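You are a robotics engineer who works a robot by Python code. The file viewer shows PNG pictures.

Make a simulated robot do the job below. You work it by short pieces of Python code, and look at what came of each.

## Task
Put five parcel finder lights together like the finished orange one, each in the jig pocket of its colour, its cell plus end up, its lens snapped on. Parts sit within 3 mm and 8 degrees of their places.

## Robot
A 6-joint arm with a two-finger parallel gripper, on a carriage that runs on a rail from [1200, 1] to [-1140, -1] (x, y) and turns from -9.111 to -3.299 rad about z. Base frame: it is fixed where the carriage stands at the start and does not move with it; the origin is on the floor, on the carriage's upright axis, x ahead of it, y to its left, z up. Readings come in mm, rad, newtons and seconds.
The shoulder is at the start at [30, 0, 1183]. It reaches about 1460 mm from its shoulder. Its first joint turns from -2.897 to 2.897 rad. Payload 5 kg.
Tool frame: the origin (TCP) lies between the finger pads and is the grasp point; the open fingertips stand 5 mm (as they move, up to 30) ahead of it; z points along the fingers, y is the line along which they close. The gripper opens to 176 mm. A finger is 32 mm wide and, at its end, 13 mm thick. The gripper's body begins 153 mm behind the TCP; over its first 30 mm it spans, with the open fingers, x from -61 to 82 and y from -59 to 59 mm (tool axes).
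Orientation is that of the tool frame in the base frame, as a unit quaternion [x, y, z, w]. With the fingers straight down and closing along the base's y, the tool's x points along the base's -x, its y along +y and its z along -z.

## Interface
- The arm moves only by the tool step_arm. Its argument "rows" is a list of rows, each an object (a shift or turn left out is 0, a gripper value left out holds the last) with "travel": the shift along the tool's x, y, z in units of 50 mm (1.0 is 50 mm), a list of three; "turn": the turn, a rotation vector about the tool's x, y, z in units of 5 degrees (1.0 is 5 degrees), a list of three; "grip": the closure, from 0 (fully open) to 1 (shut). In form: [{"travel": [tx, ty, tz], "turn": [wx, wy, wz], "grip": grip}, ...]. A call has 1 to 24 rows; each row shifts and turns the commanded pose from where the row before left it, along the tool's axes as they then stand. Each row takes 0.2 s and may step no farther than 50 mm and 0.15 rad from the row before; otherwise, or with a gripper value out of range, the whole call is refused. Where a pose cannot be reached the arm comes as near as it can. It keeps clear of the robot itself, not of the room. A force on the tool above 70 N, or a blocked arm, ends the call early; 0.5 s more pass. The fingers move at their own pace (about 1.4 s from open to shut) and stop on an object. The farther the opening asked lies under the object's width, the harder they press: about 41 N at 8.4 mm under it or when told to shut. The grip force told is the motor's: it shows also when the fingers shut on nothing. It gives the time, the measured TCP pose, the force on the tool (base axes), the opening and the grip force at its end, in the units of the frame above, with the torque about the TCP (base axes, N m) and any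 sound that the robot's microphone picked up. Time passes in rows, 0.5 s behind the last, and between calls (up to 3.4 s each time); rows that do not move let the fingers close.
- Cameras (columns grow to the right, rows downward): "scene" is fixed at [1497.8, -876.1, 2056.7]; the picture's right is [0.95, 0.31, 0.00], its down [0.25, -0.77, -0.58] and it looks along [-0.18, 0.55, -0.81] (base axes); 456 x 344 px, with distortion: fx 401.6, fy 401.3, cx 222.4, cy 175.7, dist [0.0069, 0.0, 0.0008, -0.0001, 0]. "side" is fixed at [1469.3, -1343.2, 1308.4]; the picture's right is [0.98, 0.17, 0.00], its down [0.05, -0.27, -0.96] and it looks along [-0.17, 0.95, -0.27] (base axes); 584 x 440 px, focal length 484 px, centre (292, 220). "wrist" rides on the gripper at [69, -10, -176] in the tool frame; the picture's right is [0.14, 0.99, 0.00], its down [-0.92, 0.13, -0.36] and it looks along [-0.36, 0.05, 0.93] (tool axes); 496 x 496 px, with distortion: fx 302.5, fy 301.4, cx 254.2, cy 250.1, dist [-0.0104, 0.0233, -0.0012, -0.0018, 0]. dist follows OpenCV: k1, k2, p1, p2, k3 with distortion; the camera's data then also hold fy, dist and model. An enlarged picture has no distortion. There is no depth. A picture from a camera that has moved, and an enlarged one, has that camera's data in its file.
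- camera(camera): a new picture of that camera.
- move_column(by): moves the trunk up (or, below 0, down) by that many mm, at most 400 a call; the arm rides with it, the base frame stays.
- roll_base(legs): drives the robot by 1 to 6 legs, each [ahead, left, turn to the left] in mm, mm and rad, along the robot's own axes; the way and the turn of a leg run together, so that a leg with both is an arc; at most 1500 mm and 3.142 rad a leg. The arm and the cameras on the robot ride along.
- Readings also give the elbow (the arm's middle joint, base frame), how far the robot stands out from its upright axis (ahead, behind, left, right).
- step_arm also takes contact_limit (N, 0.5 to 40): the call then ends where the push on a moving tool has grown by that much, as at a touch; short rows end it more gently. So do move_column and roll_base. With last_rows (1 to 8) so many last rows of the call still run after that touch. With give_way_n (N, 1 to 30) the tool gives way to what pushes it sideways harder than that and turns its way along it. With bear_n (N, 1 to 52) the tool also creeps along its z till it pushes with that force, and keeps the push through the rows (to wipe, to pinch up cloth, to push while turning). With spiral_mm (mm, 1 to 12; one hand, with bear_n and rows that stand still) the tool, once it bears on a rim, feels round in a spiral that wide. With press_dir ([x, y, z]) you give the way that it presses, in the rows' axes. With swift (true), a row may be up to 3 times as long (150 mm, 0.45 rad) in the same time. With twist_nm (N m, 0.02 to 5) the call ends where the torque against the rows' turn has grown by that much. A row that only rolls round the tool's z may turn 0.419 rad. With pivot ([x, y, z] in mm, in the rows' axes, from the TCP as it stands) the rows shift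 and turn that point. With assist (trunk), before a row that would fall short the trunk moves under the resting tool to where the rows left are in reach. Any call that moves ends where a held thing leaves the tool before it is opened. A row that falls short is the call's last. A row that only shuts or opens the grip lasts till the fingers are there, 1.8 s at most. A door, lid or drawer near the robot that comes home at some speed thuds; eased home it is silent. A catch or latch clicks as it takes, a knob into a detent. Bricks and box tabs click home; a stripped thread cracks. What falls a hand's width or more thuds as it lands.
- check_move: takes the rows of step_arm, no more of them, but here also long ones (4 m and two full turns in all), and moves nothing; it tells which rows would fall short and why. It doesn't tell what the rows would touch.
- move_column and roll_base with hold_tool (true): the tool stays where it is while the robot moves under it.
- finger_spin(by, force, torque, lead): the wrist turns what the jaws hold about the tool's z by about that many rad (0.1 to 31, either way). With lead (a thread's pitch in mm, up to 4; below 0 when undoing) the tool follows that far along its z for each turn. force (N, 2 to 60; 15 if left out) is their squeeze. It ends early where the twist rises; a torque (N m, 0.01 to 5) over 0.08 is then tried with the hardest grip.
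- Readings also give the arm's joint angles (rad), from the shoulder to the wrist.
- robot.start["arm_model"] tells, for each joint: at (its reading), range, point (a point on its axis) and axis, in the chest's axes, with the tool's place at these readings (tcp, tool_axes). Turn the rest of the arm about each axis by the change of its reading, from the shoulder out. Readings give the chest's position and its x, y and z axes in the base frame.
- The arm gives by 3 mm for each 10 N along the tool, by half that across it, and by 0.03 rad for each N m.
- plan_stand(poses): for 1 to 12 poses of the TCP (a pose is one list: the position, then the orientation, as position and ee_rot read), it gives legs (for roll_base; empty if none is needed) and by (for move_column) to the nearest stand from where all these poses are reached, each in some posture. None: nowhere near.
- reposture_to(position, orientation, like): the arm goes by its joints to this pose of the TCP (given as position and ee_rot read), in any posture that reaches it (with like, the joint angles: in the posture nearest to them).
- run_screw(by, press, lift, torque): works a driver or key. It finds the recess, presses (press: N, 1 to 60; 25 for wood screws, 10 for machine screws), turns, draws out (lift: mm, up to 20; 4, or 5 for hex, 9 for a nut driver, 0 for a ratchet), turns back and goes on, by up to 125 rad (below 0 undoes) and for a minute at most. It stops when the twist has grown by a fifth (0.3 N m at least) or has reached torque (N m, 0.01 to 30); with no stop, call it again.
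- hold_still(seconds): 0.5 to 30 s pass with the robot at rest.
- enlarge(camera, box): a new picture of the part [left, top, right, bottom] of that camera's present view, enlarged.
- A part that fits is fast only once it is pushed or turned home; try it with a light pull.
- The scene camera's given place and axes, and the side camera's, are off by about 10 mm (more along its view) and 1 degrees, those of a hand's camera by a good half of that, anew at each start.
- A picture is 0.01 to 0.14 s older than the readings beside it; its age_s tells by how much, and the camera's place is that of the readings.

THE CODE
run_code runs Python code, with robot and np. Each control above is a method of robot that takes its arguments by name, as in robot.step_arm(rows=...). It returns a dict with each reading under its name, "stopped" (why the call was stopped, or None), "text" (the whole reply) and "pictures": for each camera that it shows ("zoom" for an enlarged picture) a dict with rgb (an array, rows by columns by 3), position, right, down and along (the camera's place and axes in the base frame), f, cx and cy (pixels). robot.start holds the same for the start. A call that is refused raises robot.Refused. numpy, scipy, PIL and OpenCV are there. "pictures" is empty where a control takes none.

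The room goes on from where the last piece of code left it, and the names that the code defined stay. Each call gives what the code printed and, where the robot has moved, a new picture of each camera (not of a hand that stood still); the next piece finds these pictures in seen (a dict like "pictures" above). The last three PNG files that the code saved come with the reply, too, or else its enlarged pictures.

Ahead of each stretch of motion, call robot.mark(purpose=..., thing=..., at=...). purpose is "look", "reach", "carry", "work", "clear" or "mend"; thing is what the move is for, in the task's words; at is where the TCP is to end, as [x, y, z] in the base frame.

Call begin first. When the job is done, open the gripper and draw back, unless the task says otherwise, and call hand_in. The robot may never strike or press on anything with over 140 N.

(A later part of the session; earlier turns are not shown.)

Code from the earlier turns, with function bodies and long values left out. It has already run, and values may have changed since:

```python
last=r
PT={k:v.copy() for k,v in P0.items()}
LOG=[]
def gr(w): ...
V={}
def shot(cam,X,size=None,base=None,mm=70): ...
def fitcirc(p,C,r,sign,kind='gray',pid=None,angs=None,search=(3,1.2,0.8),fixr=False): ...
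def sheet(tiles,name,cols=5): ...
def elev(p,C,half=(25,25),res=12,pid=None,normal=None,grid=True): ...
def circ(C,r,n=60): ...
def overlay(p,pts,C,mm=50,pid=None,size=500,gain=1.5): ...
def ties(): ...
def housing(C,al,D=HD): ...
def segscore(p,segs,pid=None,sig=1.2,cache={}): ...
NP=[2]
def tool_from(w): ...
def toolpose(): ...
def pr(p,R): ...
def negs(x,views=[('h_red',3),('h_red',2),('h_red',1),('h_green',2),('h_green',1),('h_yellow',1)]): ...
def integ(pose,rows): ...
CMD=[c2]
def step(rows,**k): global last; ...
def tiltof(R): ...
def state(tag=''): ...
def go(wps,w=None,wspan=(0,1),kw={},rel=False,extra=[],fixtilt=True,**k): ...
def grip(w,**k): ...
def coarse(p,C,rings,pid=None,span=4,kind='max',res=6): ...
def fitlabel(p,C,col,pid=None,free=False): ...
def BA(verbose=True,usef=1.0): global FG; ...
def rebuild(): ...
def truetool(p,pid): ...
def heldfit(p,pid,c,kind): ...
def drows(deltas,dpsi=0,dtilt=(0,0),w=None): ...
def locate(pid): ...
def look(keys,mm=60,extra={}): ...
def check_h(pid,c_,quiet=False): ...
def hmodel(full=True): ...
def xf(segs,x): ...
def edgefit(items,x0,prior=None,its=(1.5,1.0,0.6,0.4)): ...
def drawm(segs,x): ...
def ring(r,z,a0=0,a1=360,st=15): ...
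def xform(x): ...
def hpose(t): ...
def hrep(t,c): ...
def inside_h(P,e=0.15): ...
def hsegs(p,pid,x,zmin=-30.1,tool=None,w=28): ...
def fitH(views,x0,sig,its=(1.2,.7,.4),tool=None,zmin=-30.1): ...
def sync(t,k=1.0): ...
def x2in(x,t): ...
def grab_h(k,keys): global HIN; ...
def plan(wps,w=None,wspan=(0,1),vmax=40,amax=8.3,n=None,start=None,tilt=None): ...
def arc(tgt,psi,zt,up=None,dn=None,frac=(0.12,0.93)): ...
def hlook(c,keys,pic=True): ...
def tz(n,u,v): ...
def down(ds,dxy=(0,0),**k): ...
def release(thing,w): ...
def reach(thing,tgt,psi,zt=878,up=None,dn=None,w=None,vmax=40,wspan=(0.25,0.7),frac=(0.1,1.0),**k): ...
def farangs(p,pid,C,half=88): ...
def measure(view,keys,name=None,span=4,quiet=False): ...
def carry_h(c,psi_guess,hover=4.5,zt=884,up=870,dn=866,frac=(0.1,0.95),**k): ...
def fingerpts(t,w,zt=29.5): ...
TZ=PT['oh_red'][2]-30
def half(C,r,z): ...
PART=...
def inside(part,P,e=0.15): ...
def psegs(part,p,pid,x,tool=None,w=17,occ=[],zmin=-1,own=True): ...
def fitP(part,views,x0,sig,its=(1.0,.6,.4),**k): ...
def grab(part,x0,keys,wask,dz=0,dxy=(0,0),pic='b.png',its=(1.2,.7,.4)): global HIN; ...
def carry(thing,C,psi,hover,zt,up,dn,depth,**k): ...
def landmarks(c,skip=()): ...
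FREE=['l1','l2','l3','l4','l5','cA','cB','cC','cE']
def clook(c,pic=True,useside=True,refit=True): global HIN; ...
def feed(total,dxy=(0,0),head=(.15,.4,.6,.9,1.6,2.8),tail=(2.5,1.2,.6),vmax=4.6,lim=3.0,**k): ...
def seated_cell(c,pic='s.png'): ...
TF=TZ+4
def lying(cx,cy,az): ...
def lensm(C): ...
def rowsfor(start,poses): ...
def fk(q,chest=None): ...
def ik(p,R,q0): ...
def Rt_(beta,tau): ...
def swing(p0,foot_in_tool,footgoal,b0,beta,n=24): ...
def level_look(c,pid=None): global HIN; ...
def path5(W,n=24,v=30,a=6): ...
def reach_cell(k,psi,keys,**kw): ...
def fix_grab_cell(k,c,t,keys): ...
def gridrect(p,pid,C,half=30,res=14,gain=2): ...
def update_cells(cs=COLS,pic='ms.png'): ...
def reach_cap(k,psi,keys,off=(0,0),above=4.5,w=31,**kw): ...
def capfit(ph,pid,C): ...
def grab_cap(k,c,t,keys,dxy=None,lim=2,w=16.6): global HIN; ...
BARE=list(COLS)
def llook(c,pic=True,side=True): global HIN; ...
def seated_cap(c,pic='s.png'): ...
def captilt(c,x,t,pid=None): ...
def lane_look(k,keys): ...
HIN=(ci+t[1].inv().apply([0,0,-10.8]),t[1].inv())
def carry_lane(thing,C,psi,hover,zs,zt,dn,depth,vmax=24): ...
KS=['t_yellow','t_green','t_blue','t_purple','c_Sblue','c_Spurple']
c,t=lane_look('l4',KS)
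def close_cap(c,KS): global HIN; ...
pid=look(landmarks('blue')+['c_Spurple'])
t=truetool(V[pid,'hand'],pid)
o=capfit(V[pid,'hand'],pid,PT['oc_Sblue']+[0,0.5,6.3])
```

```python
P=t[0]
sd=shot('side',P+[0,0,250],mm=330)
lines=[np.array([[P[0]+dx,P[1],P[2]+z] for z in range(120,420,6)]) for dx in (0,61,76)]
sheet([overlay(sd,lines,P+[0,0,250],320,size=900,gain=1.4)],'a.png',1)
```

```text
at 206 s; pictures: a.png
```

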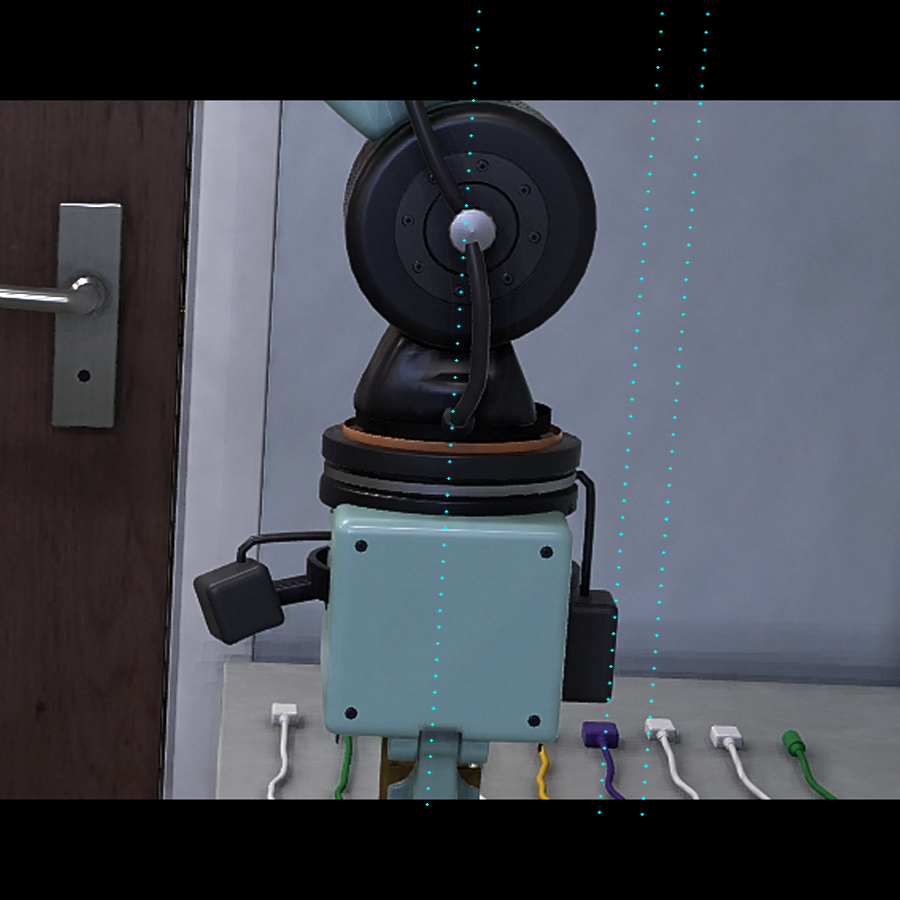

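```python
c,t=reach_cap('l5',0,[],off=(-7,0),above=4.5,zt=880,up=875,dn=846,vmax=36)
ph=V[NP[0],'hand']
sheet([overlay(ph,[circ(PT['ol5'],10.15,36)],t[0]+t[1].apply([0,0,24]),62,NP[0],size=550,gain=1.8)],'a.png',1)
```

```text
t 209.3 pos [1846.4, -136.4, 816.2] psi 0.11 F [-0.6, -0.1, -0.3] M [-0.02, -0.05, -0.01] w 30.9 gf 0.1 stop None j [0.152, 1.178, 0.0, 1.021, 0.0, 0.944, -0.138]
    ["joints allow a turn about the tool's z of: [3.142, -2.793]"]
   rest [1846.44 -135.08  815.27] psi 0.19 tilt [-2.34  2.99] | minus cmd [-0.39 -0.03  0.56] [-2.34  2.99  3.32]
   err [-0.39 -0.03  0.56] 0.19 15 rows
  located 91 n 1 rot [-0.41 -0.12 -0.16] shift [ 0.19 -0.92  0.04] max res 0.00 []
  tool [1846.65 -136.08  815.32] psi 0.18 tilt mrad [-2.75  2.87]
  cap foot in tool [-7.28  1.11 35.08] minus cmd [-0.18 -1.03  0.6 ]
at 209 s; pictures: scene, wrist, side, a.png
```

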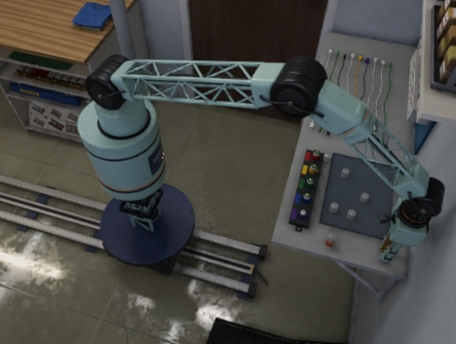

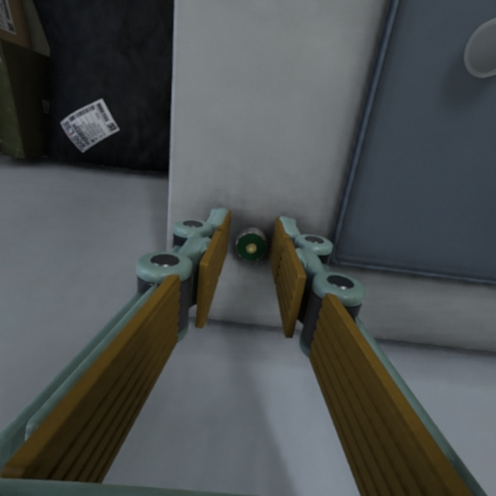

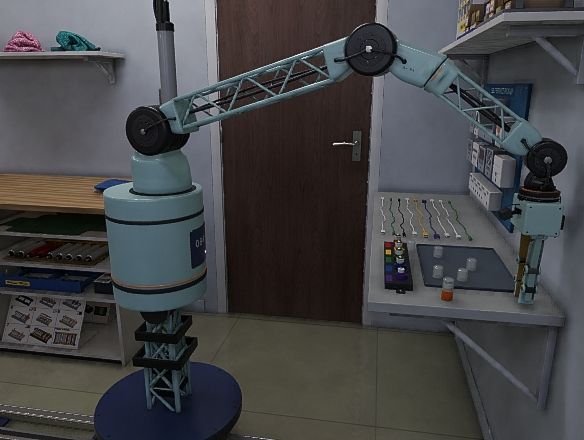

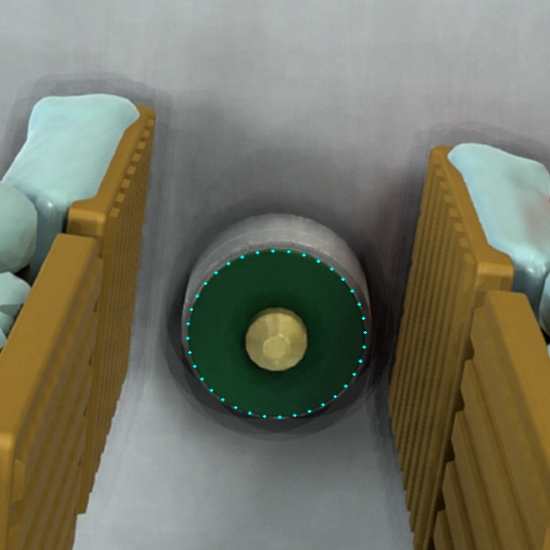

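```python
rows=drows([[0,0.5*(i==0),-d] for i,d in enumerate([0.8,1.3,1.3,0.8,0.6,0.6,0.6])])+drows([[0,0,0.7]])
r=step(rows,contact_limit=2,last_rows=1)
pid=look(['l5']);t=truetool(V[pid,'hand'],pid);c=t[1].inv().apply(PT['ol5']-[0,0,10.8]-t[0]);print('  cap foot in tool',c,[k for k in r if 'touch' in k]);
assert c[2]<31.2
CMD[0]=t
t,o=close_cap(c,['l5'])
```

```text
t 211.0 pos [1846.6, -136.9, 810.0] psi -0.00 F [1.2, 0.4, -0.4] M [0.01, -0.04, 0.03] w 30.9 gf 0.1 stop None j [0.15, 1.185, 0.0, 1.021, -0.002, 0.937, -0.136]
    ["joints allow a turn about the tool's z of: [3.142, -2.793]"]
  located 92 n 1 rot [-0.51  0.34 -0.18] shift [-0.56 -1.5  -0.23] max res 0.00 []
  cap foot in tool [-7.48  0.97 30.39] []
t 211.8 pos [1846.8, -135.7, 811.2] psi 0.12 F [-0.4, 0.9, 0.1] M [0.0, 0.0, -0.01] w 22.1 gf 19.9 stop None j [0.152, 1.178, 0.0, 1.035, 0.003, 0.922, -0.14]
    ['mean force: [-0.39, 0.13, -0.28]', "joints allow a turn about the tool's z of: [3.142, -2.793]"]
  located 93 n 1 rot [-0.06  0.48 -0.01] shift [-0.95 -0.1  -0.29] max res 0.00 []
  tool [1845.7  -135.07  811.23] psi 0.18 tilt mrad [ 0.59 -4.45]
  held: foot in tool [-7.71 -0.02 30.39] r 10.19 inl 0.99
at 212 s; pictures: scene, wrist, side, b.png
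```

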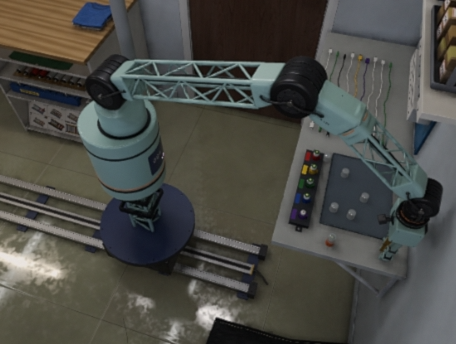

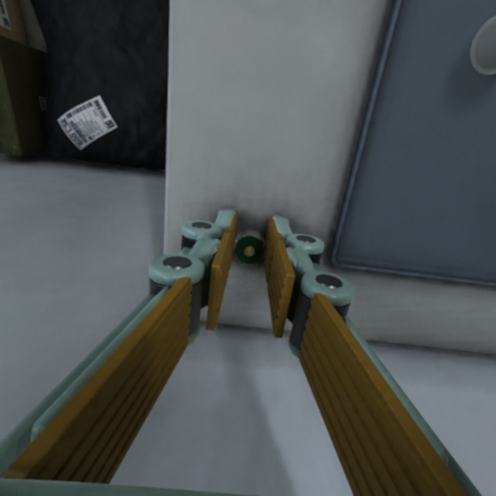

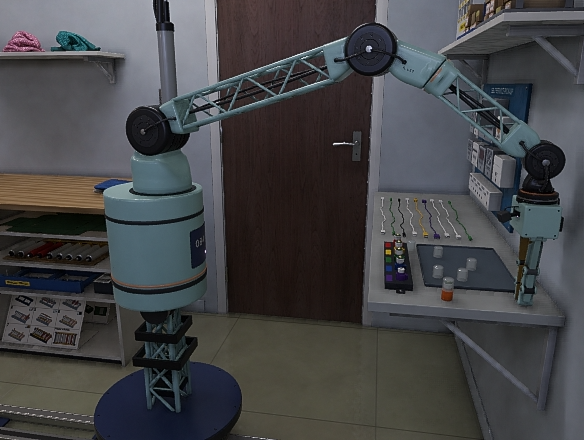

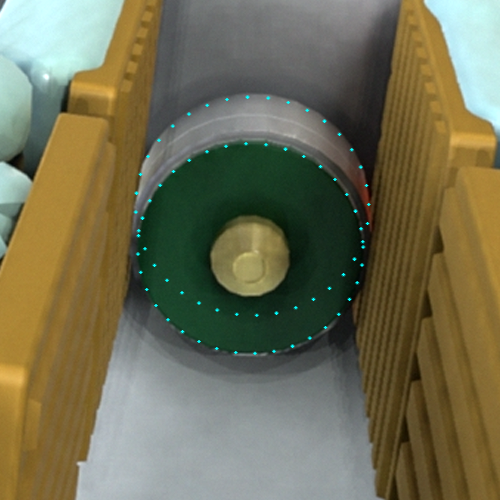

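```python
FREE.remove('l5')
carry('LED cap for the purple light',PT['oc_Spurple'],0,5,884,848,872,4.5,vmax=30)
foot,x,t=llook('purple',side=False)
```

```text
t 215.4 pos [1537.9, -76.0, 860.4] psi -0.23 F [0.0, 0.5, 0.4] M [0.01, 0.01, 0.0] w 22.1 gf 19.7 stop None j [0.127, 0.782, 0.0, 1.976, 0.009, 0.382, -0.115]
    ["joints allow a turn about the tool's z of: [3.142, -2.793]"]
   rest [1537.28  -76.02  858.9 ] psi -0.24 tilt [ 2.15 -2.48] | minus cmd [-0.53  1.22 -3.17] [ 2.15 -2.47 -4.2 ]
   err [-0.53  1.22 -3.17] -0.24 16 rows
  located 94 n 3 rot [ 0.13  0.2  -0.38] shift [-0.44 -0.33  0.77] max res 0.01 []
  tool [1536.8   -76.35  859.65] psi -0.26 tilt mrad [ 2.27 -2.28]
  minus cmd [-1.    0.89 -2.42]
  foot [-0.9   0.93  2.6 ] slip [0.03 0.   0.  ] r 10.18 inl 0.98
at 215 s; pictures: scene, wrist, side, a.png
```

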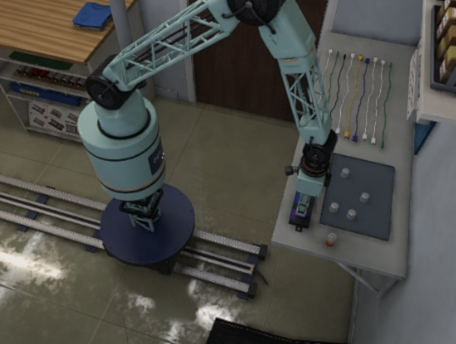

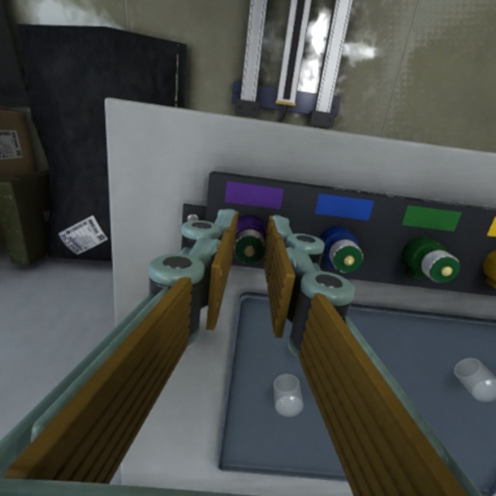

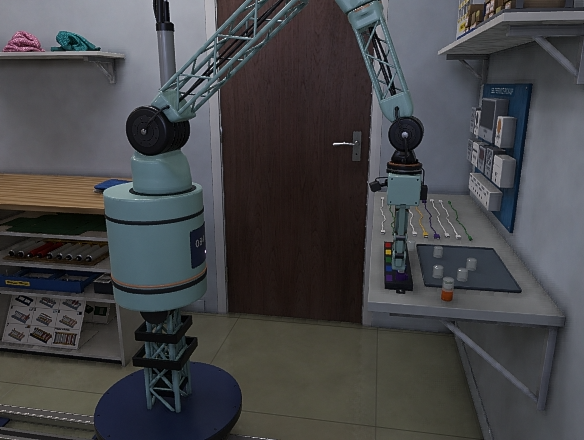

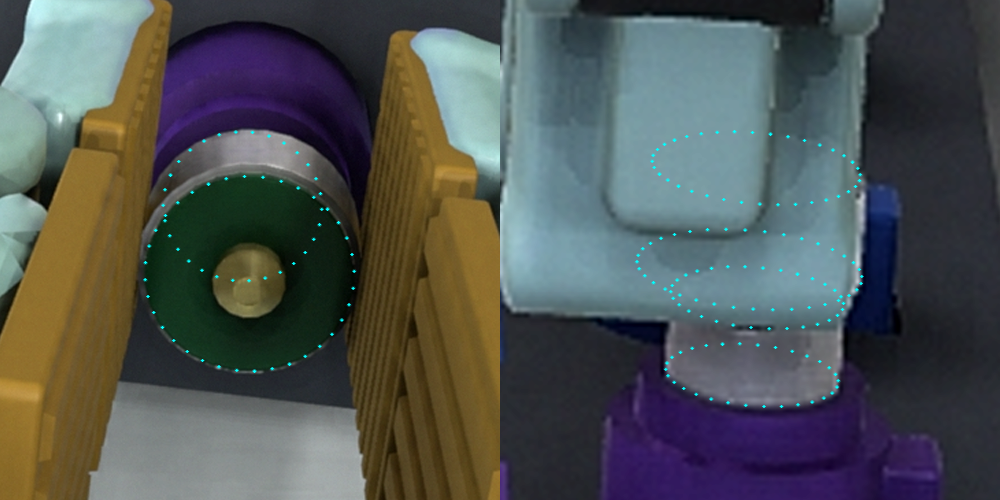

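```python
r=down([0.1,0.4,0.7,1.0,1.3,1.5,1.4,1.1,0.9,0.7,0.6,0.5,0.5,0.5],(0.45,-0.45),contact_limit=3)
foot,x,t=llook('purple',side=False)
```

```text
t 217.9 pos [1537.9, -77.6, 853.6] psi -0.23 F [0.2, -0.5, 0.8] M [0.05, 0.01, 0.02] w 22.1 gf 19.5 stop stopped in row 10: the force on the tool changed by as much as was asked; the commanded pose now lies on the row's line, as far along as the tool got j [0.127, 0.792, 0.0, 1.972, 0.007, 0.375, -0.115]
    ["joints allow a turn about the tool's z of: [3.142, -2.793]", "stopped in row 10: the force on the tool changed by as much as was asked; the commanded pose now lies on the row's line, as far along as the tool got"]
  located 95 n 3 rot [-0.22 -0.02 -0.35] shift [ 0.17 -0.12 -0.91] max res 0.02 []
  tool [1538.2   -76.37  853.05] psi -0.25 tilt mrad [ 2.58 -3.36]
  minus cmd [-0.05  1.32  2.18]
  foot [ 0.56  0.9  -3.99] slip [ 0.03 -0.02  0.  ] r 10.16 inl 0.96
at 218 s; pictures: scene, wrist, side, a.png
```

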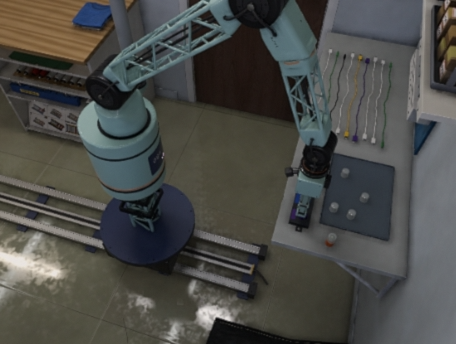

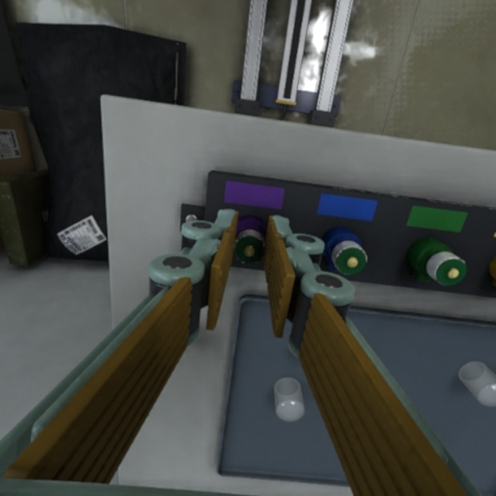

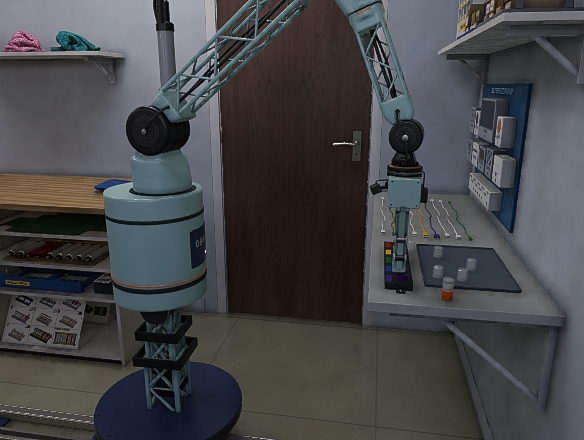

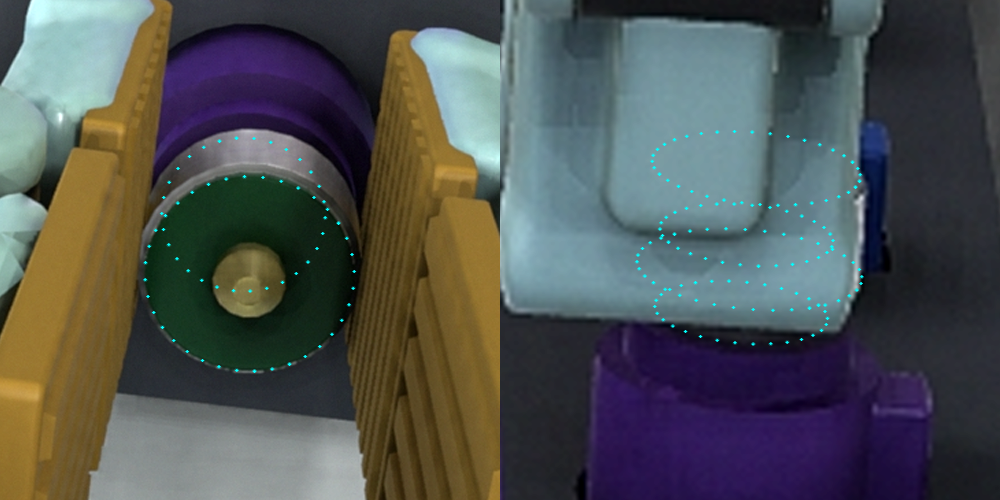

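```python
CMD[0]=t
release('LED cap for the purple light',38)
BARE.remove('purple')
pid=look(landmarks('purple'));t=truetool(V[pid,'hand'],pid);pr(*t)
o=capfit(V[pid,'hand'],pid,PT['oc_Spurple']+[0,0.5,6.3]);print(o[0]-PT['op_purple'],o[1],o[3])
ims=[]
for k,z in (('d3',800),('d4',800),('d5',800),('d2',800),('d1',797)):
    C=np.r_[PT['o'+k][:2],z];sd=shot('side',C);V['lens',k]=sd
    ims.append(elev(sd,C,(22,26),10))
C=np.array([1659.6,-148,810]);sd=shot('side',C,mm=90);ims.append(elev(sd,C,(22,26),10))
sheet(ims,'a.png',3)
ims=[]
for k in ('d5','d2'):
    C=np.r_[PT['o'+k][:2],800];p=shot('wrist',C,base=V[pid,'base'],mm=70);ims.append(overlay(p,[circ(np.r_[C[:2],784.2],14,36)],C,60,pid,size=600,gain=1.8))
sheet(ims,'b.png',2)
```

```text
t 218.5 pos [1537.9, -77.6, 853.6] psi -0.23 F [-0.3, 0.3, -0.3] M [-0.01, 0.02, 0.01] w 37.9 gf 0.2 stop None j [0.127, 0.792, 0.0, 1.972, 0.007, 0.375, -0.115]
    ['mean force: [-0.04, -0.13, 0.36]', "joints allow a turn about the tool's z of: [3.142, -2.793]"]
  located 96 n 3 rot [-0.21 -0.02 -0.35] shift [ 0.17 -0.12 -0.93] max res 0.02 []
  tool [1538.21  -76.37  853.04] psi -0.25 tilt mrad [ 2.59 -3.38]
[ 1.42  0.71 34.85] 10.21503946768131 1.0
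at 219 s; pictures: scene, wrist, side, a.png, b.png
```

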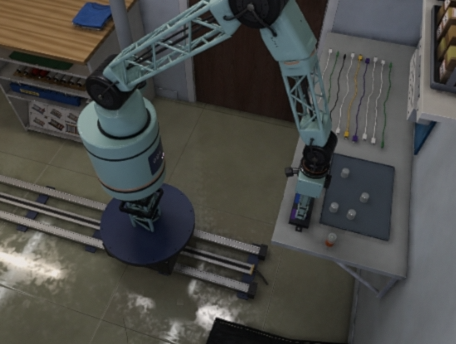

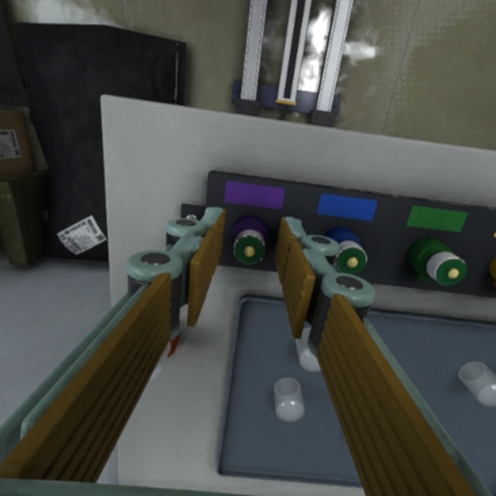

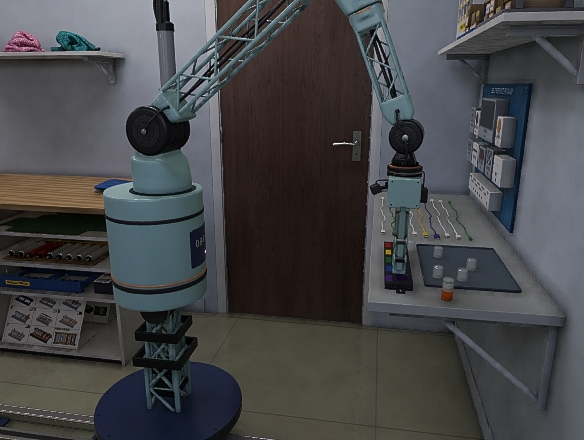

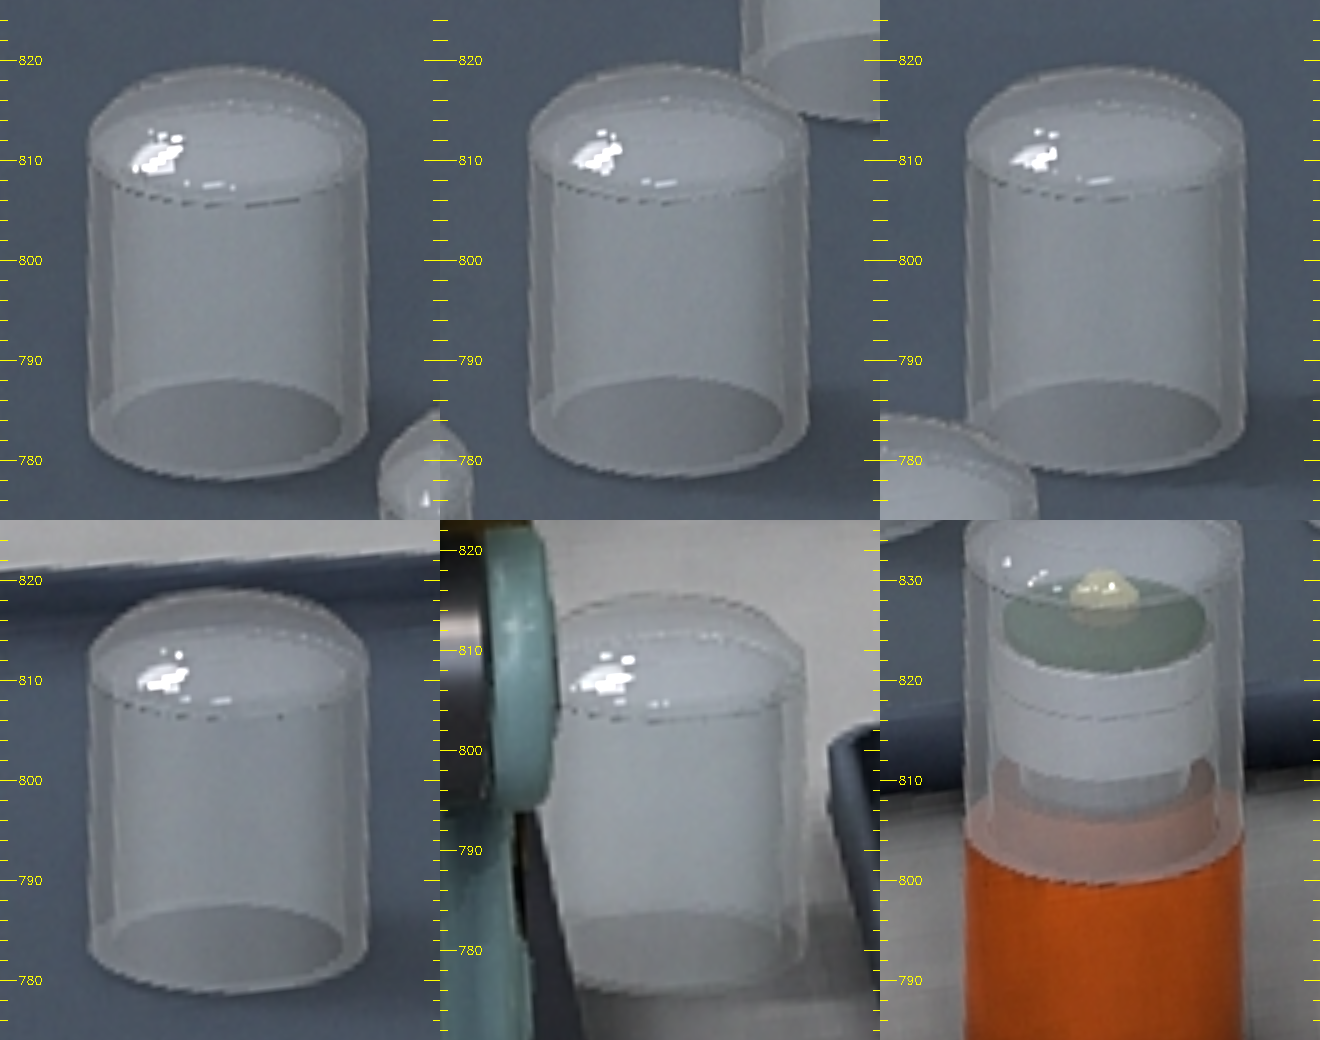

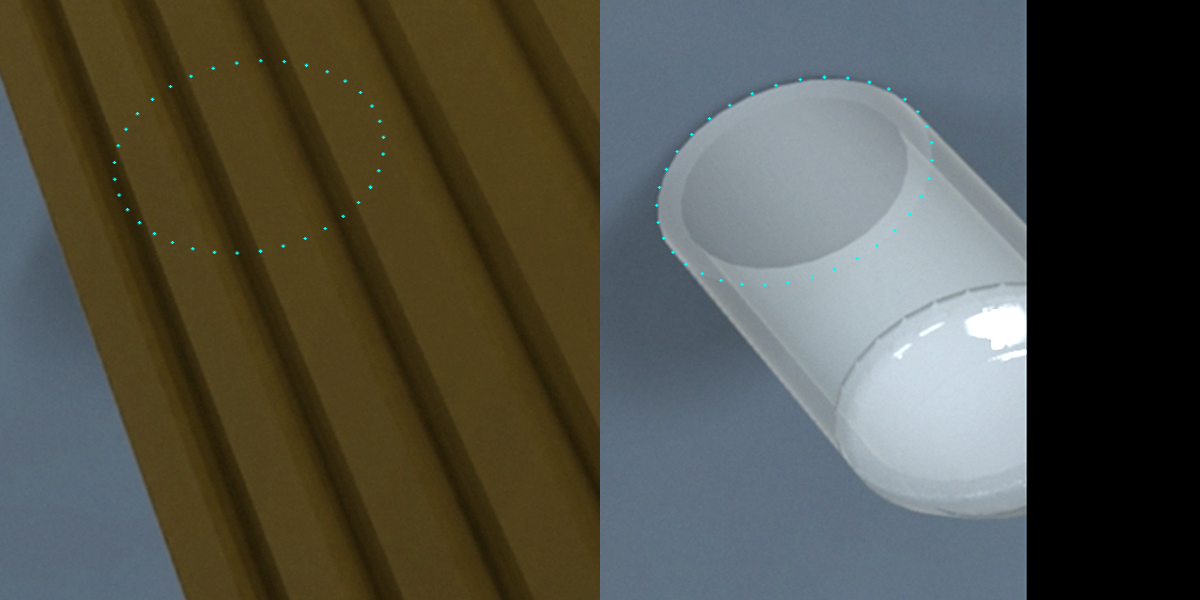

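```python
PART['lens']={'solids':[],'rings':[(14,0,'near'),(11.6,0,'all'),(14,27.4,'near')],'sil':[(14,1,26)]}
PART['housC']={'solids':[(0,14,0,24),(0,11.3,23,30)],'rings':[(11.3,30,'near'),(14,24,'all')],'sil':[(14,12,23),(11.3,24.5,29.5)]}
ims=[];LX={}
for k,z0 in (('d2',TF),('d4',TF),('d3',TF),('d5',TF),('d1',TZ)):
    C=np.r_[PT['o'+k][:2],z0];vs=[(V['lens',k],None),(shot('scene',C+[0,0,15]),None)]
    if k in('d2','d4'): vs.append((shot('wrist',C+[0,0,14],base=V[pid,'base'],mm=70),pid))
    x,f,items=fitP('lens',vs,[*C,0,0,0],[1,1,.3,.01,.01,.01],its=(1.2,.8,.5));LX[k]=x
    print(k,x[:3],x[:3]-C,'inl %.2f'%f)
    if k in('d2','d4'): ims+=[overlay(p,drawm(s,x),C+[0,0,15],60,pd,size=420,gain=1.6) for p,pd,s in items]
sheet(ims,'a.png',3)
CAPC={'red':PT['op_red'][:2]+[-.2,1.5],'yellow':PT['op_yellow'][:2]+[1.1,-.4],'green':PT['op_green'][:2]+[-.41,.62],'blue':PT['op_blue'][:2]+[.53,.23],'purple':PT['op_purple'][:2]+[1.42,.71]}
ims=[]
for c in ('purple','blue','green'):
    P=PT['op_'+c];p=shot('wrist',P+[0,0,22],base=V[pid,'base'],mm=66);sd=shot('side',P+[0,0,20])
    xc=np.r_[CAPC[c],822.2,0,0,0]
    vs=[(p,pid)]+([(sd,None)] if c=='green' and 0 else [])
    x,f,items=fitP('housC',vs,[P[0],P[1],788.2,0,0,0],[1,1,.1,.01,.01,.01],occ=[('cap',xc)],zmin=10.5,tool=t,w=38)
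    o=capfit(p,pid,np.r_[CAPC[c],833.0])
    print(c,'housing',x[:3]-P,'inl %.2f'%f,'cap',o[0]-P,'r %.2f inl %.2f'%(o[1],o[3]))
    ims+=[overlay(p,drawm(items[0][2],x)+[circ(o[0],10.15,30)],P+[0,0,22],56,pid,size=420,gain=2)]
sheet(ims,'b.png',3)
```

```text
d2 [1670.59  171.27  783.11] [ 1.09  1.2  -1.11] inl 0.78
d4 [1716.65  -14.78  783.21] [ 1.04  1.45 -1.01] inl 0.83
d3 [1651.83   -4.    783.18] [ 0.95  0.73 -1.04] inl 0.80
d5 [1755.62   75.39  783.2 ] [ 0.82  1.44 -1.02] inl 0.68
d1 [1591.38  224.51  782.1 ] [ 1.86 -5.37  1.88] inl 0.56
purple housing [ 0.92  0.42 -9.91] inl 0.76 cap [ 1.4   0.72 34.87] r 10.21 inl 1.00
blue housing [ 0.22  0.56 -9.9 ] inl 0.62 cap [ 0.47  0.66 34.87] r 10.24 inl 0.93
green housing [-0.17  1.16 -9.86] inl 0.75 cap [-0.35  1.62 34.87] r 10.26 inl 0.88
at 219 s; pictures: a.png, b.png
```

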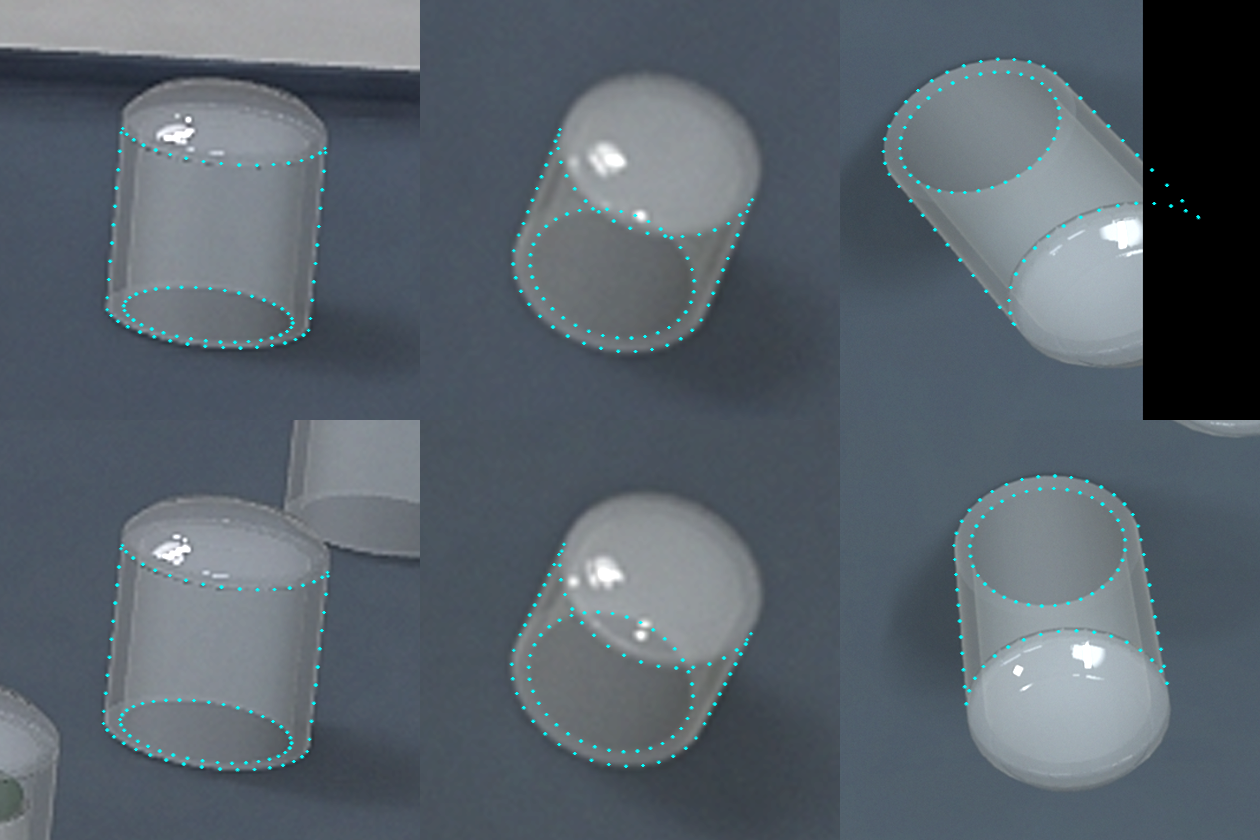

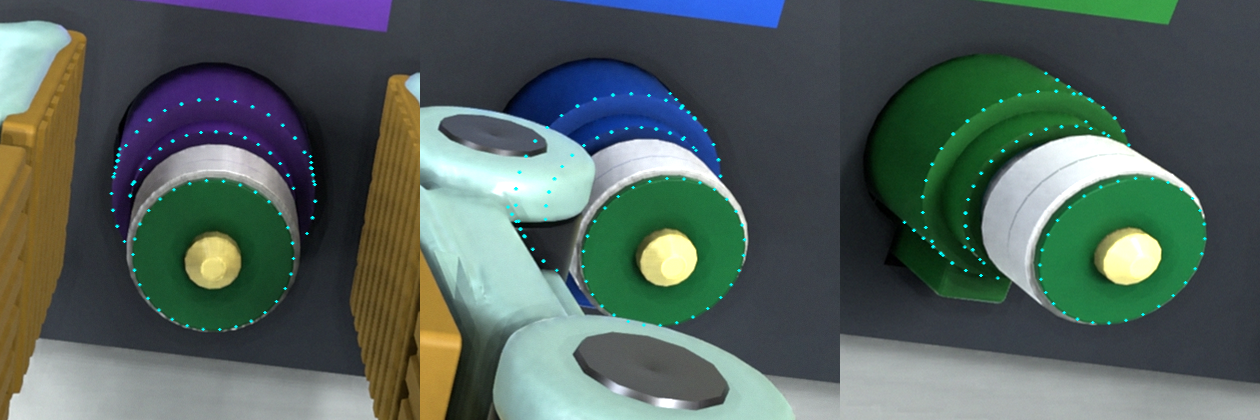

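```python
def lens_in_tool(x0,w,keys=[],side=True,sig=(1.5,1.5,.7,.3,.3,.01),pic='a.png',occ=[]):
    pid=look(keys);ph=V[pid,'hand'];t=truetool(ph,pid)
    x,f,items=fitP('lens',[(ph,pid)],x0,sig,tool=t,w=w,its=(1.5,.9,.5,.35),occ=occ)
    ci=t[1].inv().apply(x[:3]-t[0]);pr(*t);print('  lens',x,'inl %.2f'%f,'foot in tool',ci,'minus cmd',t[0]-CMD[0][0])
    sd=shot('side',x[:3]+[0,0,6])
    if pic: sheet([overlay(ph,drawm(items[0][2],x),x[:3]+[0,0,14],60,pid,size=550,gain=1.7),overlay(sd,[circ(x[:3],14,40)]+fingerpts(t,w,29.8),x[:3]+[0,0,6],56,size=550,gain=1.6)],pic,2)
    return x,t,ci,pid
reach('lens',[1670.3,171.0,827.0],0,zt=884,up=876,dn=860,vmax=36,w=38)
x,t,ci,pid=lens_in_tool([1670.3,171,784.0,0,0,0],38)
```

```text
t 221.6 pos [1669.1, 171.6, 827.2] psi -0.23 F [0.6, 0.3, -0.3] M [0.0, -0.01, 0.0] w 37.9 gf 0.0 stop None j [-0.183, 0.948, 0.0, 1.6, 0.002, 0.59, 0.201]
    ["joints allow a turn about the tool's z of: [2.793, -3.142]"]
   rest [1671.08  172.59  827.84] psi -0.23 tilt [ 2.12 -3.06] | minus cmd [0.78 1.59 0.84] [ 2.12 -3.05 -4.04]
   err [0.78 1.59 0.84] -0.23 14 rows
  located 97 n 0 rot [0. 0. 0.] shift [0. 0. 0.] max res -1.00 []
  tool [1671.08  172.59  827.84] psi -0.23 tilt mrad [ 2.12 -3.06]
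  lens [1671.61  172.1   782.27   -0.06    0.3     0.  ] inl 0.97 foot in tool [-0.4  -0.59 45.57] minus cmd [0.78 1.59 0.84]
at 222 s; pictures: scene, wrist, side, a.png
```

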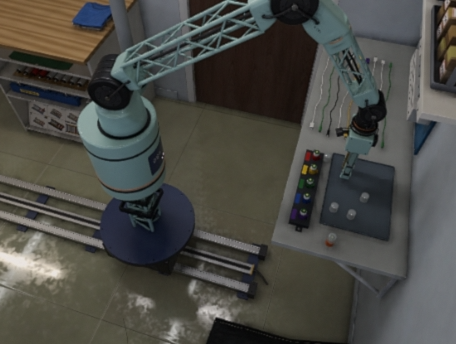

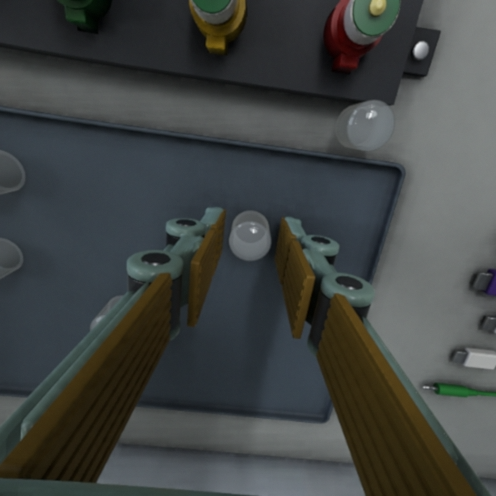

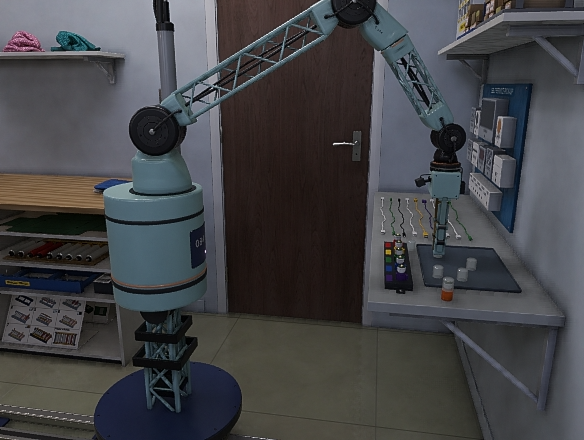

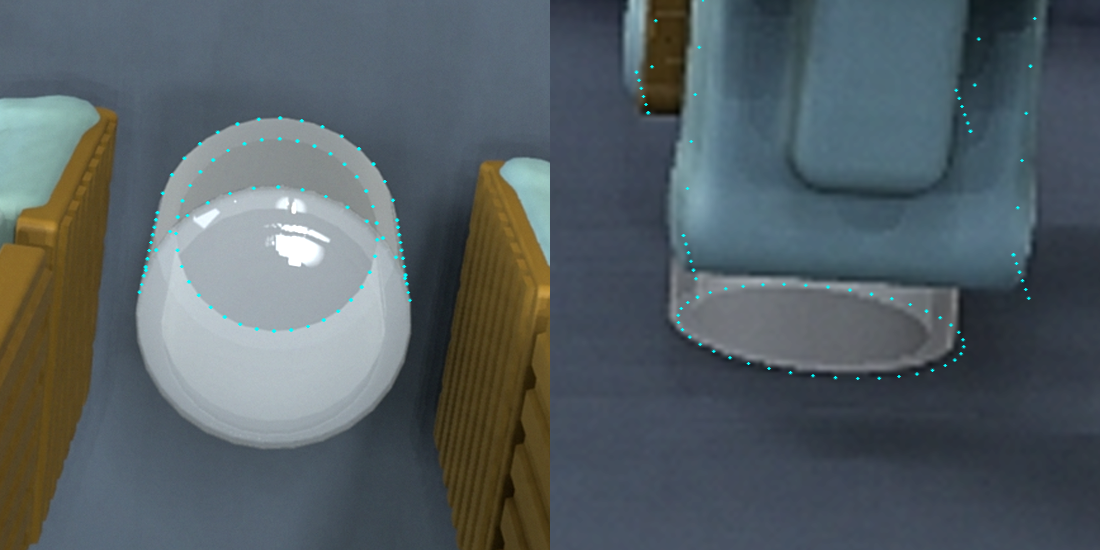

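```python
def hold_lens(ci,keys=[],zfix=None):
    global HIN
    pid=look(keys);ph=V[pid,'hand'];t=truetool(ph,pid);w=last['grip_width']
    x0=np.r_[t[0]+t[1].apply(ci),0,0,0]
    x,f,items=fitP('lens',[(ph,pid)],x0,(1,.5,1.5,1,1,.01),tool=t,w=w,its=(1.2,.8,.5,.35))
    HIN=x2in(x,t);pr(*t);print('  held: foot in tool',HIN[0],'tilt',x[3:5],'inl %.2f'%f)
    sd=shot('side',x[:3]+[0,0,6])
    sheet([overlay(ph,drawm(items[0][2],x),x[:3]+[0,0,14],60,pid,size=550,gain=1.7),overlay(sd,[circ(x[:3],14,40)]+fingerpts(t,w,29.8),x[:3]+[0,0,6],56,size=550,gain=1.6)],'a.png',2)
    return x,t,pid
rows=drows([[0,0,-1.3],[0,0,-0.8]])+[{'grip':gr(20.5)}]
r=step(rows)
x,t,pid=hold_lens([ci[0],0,43.5])
```

```text
t 222.7 pos [1669.4, 171.9, 825.6] psi 0.11 F [0.2, -0.4, -0.2] M [-0.01, 0.03, 0.05] w 28.0 gf 32.0 stop None j [-0.183, 0.949, 0.0, 1.6, 0.002, 0.586, 0.195]
    ["joints allow a turn about the tool's z of: [2.793, -3.142]"]
  located 98 n 0 rot [0. 0. 0.] shift [0. 0. 0.] max res -1.00 []
  tool [1669.67  171.15  825.38] psi 0.08 tilt mrad [ 0.33 -1.05]
  held: foot in tool [-0.37 -0.03 42.26] tilt [-0.24  0.44] inl 0.95
at 223 s; pictures: scene, wrist, side, a.png
```

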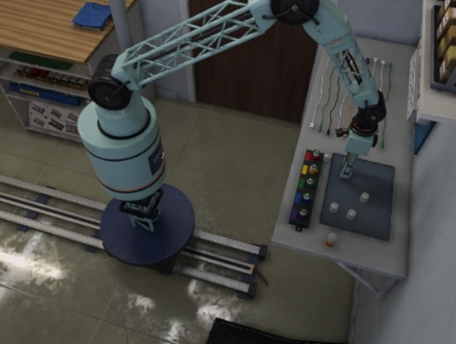

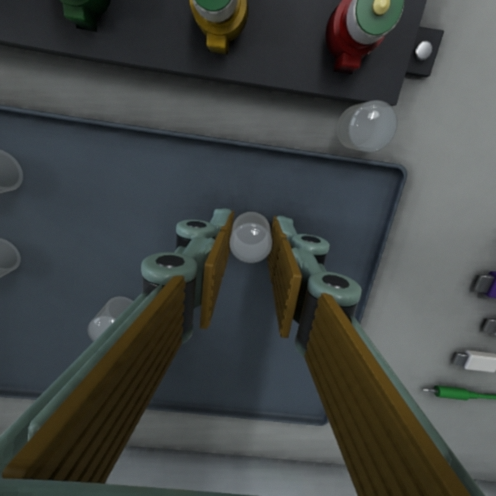

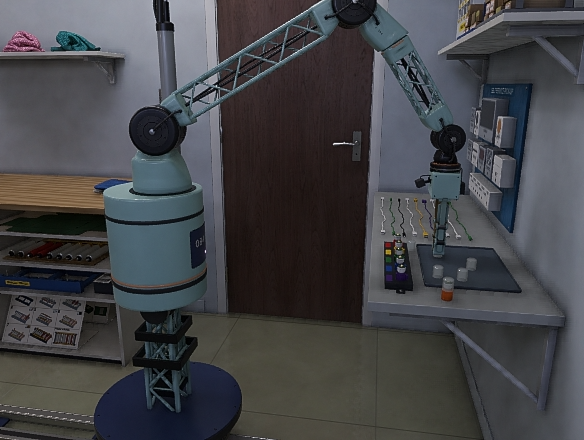

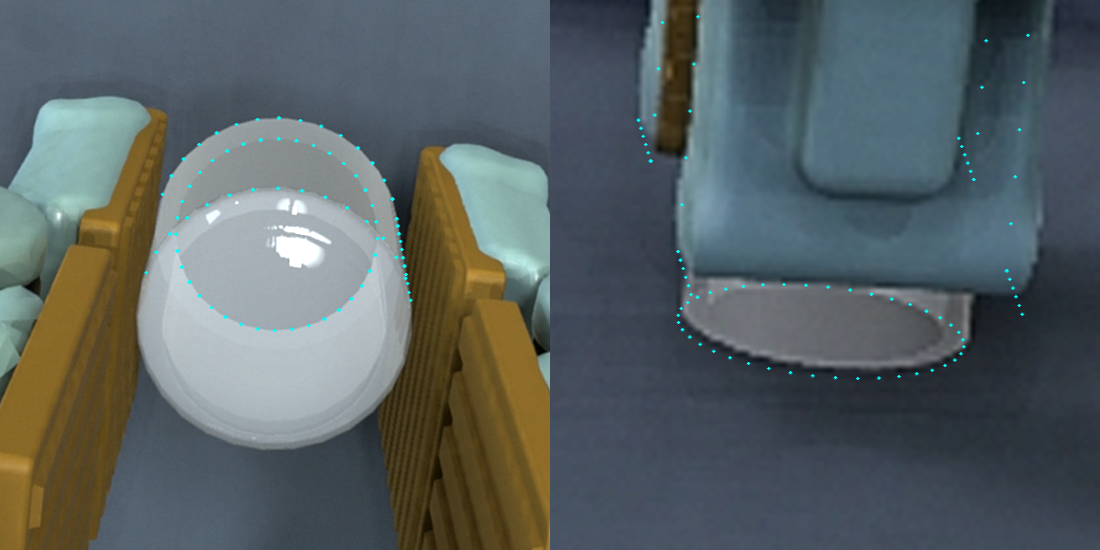

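```python
HOUC={}
def dlook(c,pic=True,fit=True,free=(.4,.3,.4,.6,.6,.01)):
    global HIN
    pid=look(landmarks(c));ph=V[pid,'hand'];t=truetool(ph,pid);x0=hpose(t);pr(*t);print('  minus cmd',t[0]-CMD[0][0]);w=last['grip_width']
    P=PT['op_'+c];ph=shot('wrist',t[0]+t[1].apply([0,0,38]),base=V[pid,'base'],mm=70);V[pid,'lens']=ph
    x,f,items=fitP('lensH',[(ph,pid)],x0,free,tool=t,w=w,its=(.7,.5,.35))
    print('  lens foot - pocket',(x[:3]-P)[:2],'z %.2f'%x[2],'slip',np.round(x-x0,2)[:5],'inl %.2f'%f)
    o=fitcirc(ph,np.r_[CAPC[c],833.0],10.15,-1,'green',pid,None,search=(1.2,.6))
    if o is not None: print('  cap - pocket',(o[0]-P)[:2],'r %.2f inl %.2f'%(o[1],o[3]))
    xc=np.r_[CAPC[c],822.2,0,0,0]
    xh,fh,ih=fitP('housC',[(ph,pid)],[P[0],P[1],788.2,0,0,0],[1,1,.1,.01,.01,.01],occ=[('cap',xc),('lensO',x)],zmin=10.5,tool=t,w=w)
    print('  housing - pocket',(xh[:3]-P)[:2],'inl %.2f'%fh)
    sd=shot('side',np.r_[P[:2],x[2]-3])
    if pic:
        cc=o[0] if o is not None else np.r_[CAPC[c],833.0]
        sheet([overlay(ph,drawm(items[0][2],x)+drawm(ih[0][2],xh)+[circ(cc,10.15,24)],x[:3]+[0,0,2],60,pid,size=600,gain=1.7),
           overlay(sd,[circ(x[:3],14,40),circ(cc-[0,0,10.8],11,24),circ(xh[:3]+[0,0,24],14,24)],np.r_[P[:2],x[2]-6],52,size=600,gain=1.7)],'a.png',2)
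    return x,t,o,xh,pid
PART['lensH']={'solids':[],'rings':[(14,0,'near'),(11.6,0,'near'),(14,27.4,'near')],'sil':[(14,1,26)]}
PART['lensO']={'solids':[(0,14,0,33)],'rings':[],'sil':[]}
carry('lens for the red light',np.r_[CAPC['red'],832.4],0,5.6,894,862,888,20.2,vmax=28)
x,t,o,xh,pid=dlook('red')
```

```text
t 225.4 pos [1542.8, 212.7, 880.9] psi 0.11 F [0.7, -1.0, 0.1] M [-0.05, 0.01, 0.02] w 28.0 gf 32.3 stop None j [-0.272, 0.78, 0.0, 1.892, 0.0, 0.471, 0.286]
    ["joints allow a turn about the tool's z of: [2.618, -3.316]"]
   rest [1544.9   213.38  880.86] psi 0.09 tilt [-0.76  0.5 ] | minus cmd [0.98 0.98 0.6 ] [-0.76  0.5   1.64]
   err [0.98 0.98 0.6 ] 0.09 11 rows
  located 99 n 3 rot [-0.33  0.56 -1.66] shift [-0.95 -0.76 -0.01] max res 0.02 []
  tool [1543.86  212.45  880.81] psi -0.00 tilt mrad [-1.09  1.06]
  minus cmd [-0.06  0.05  0.55]
  lens foot - pocket [-0.44  1.48] z 838.65 slip [-0.13 -0.02  0.09  0.01  0.17] inl 0.76
  cap - pocket [0.19 1.39] r 10.33 inl 0.92
  housing - pocket [0.11 0.51] inl 0.86
at 225 s; pictures: scene, wrist, side, a.png
```

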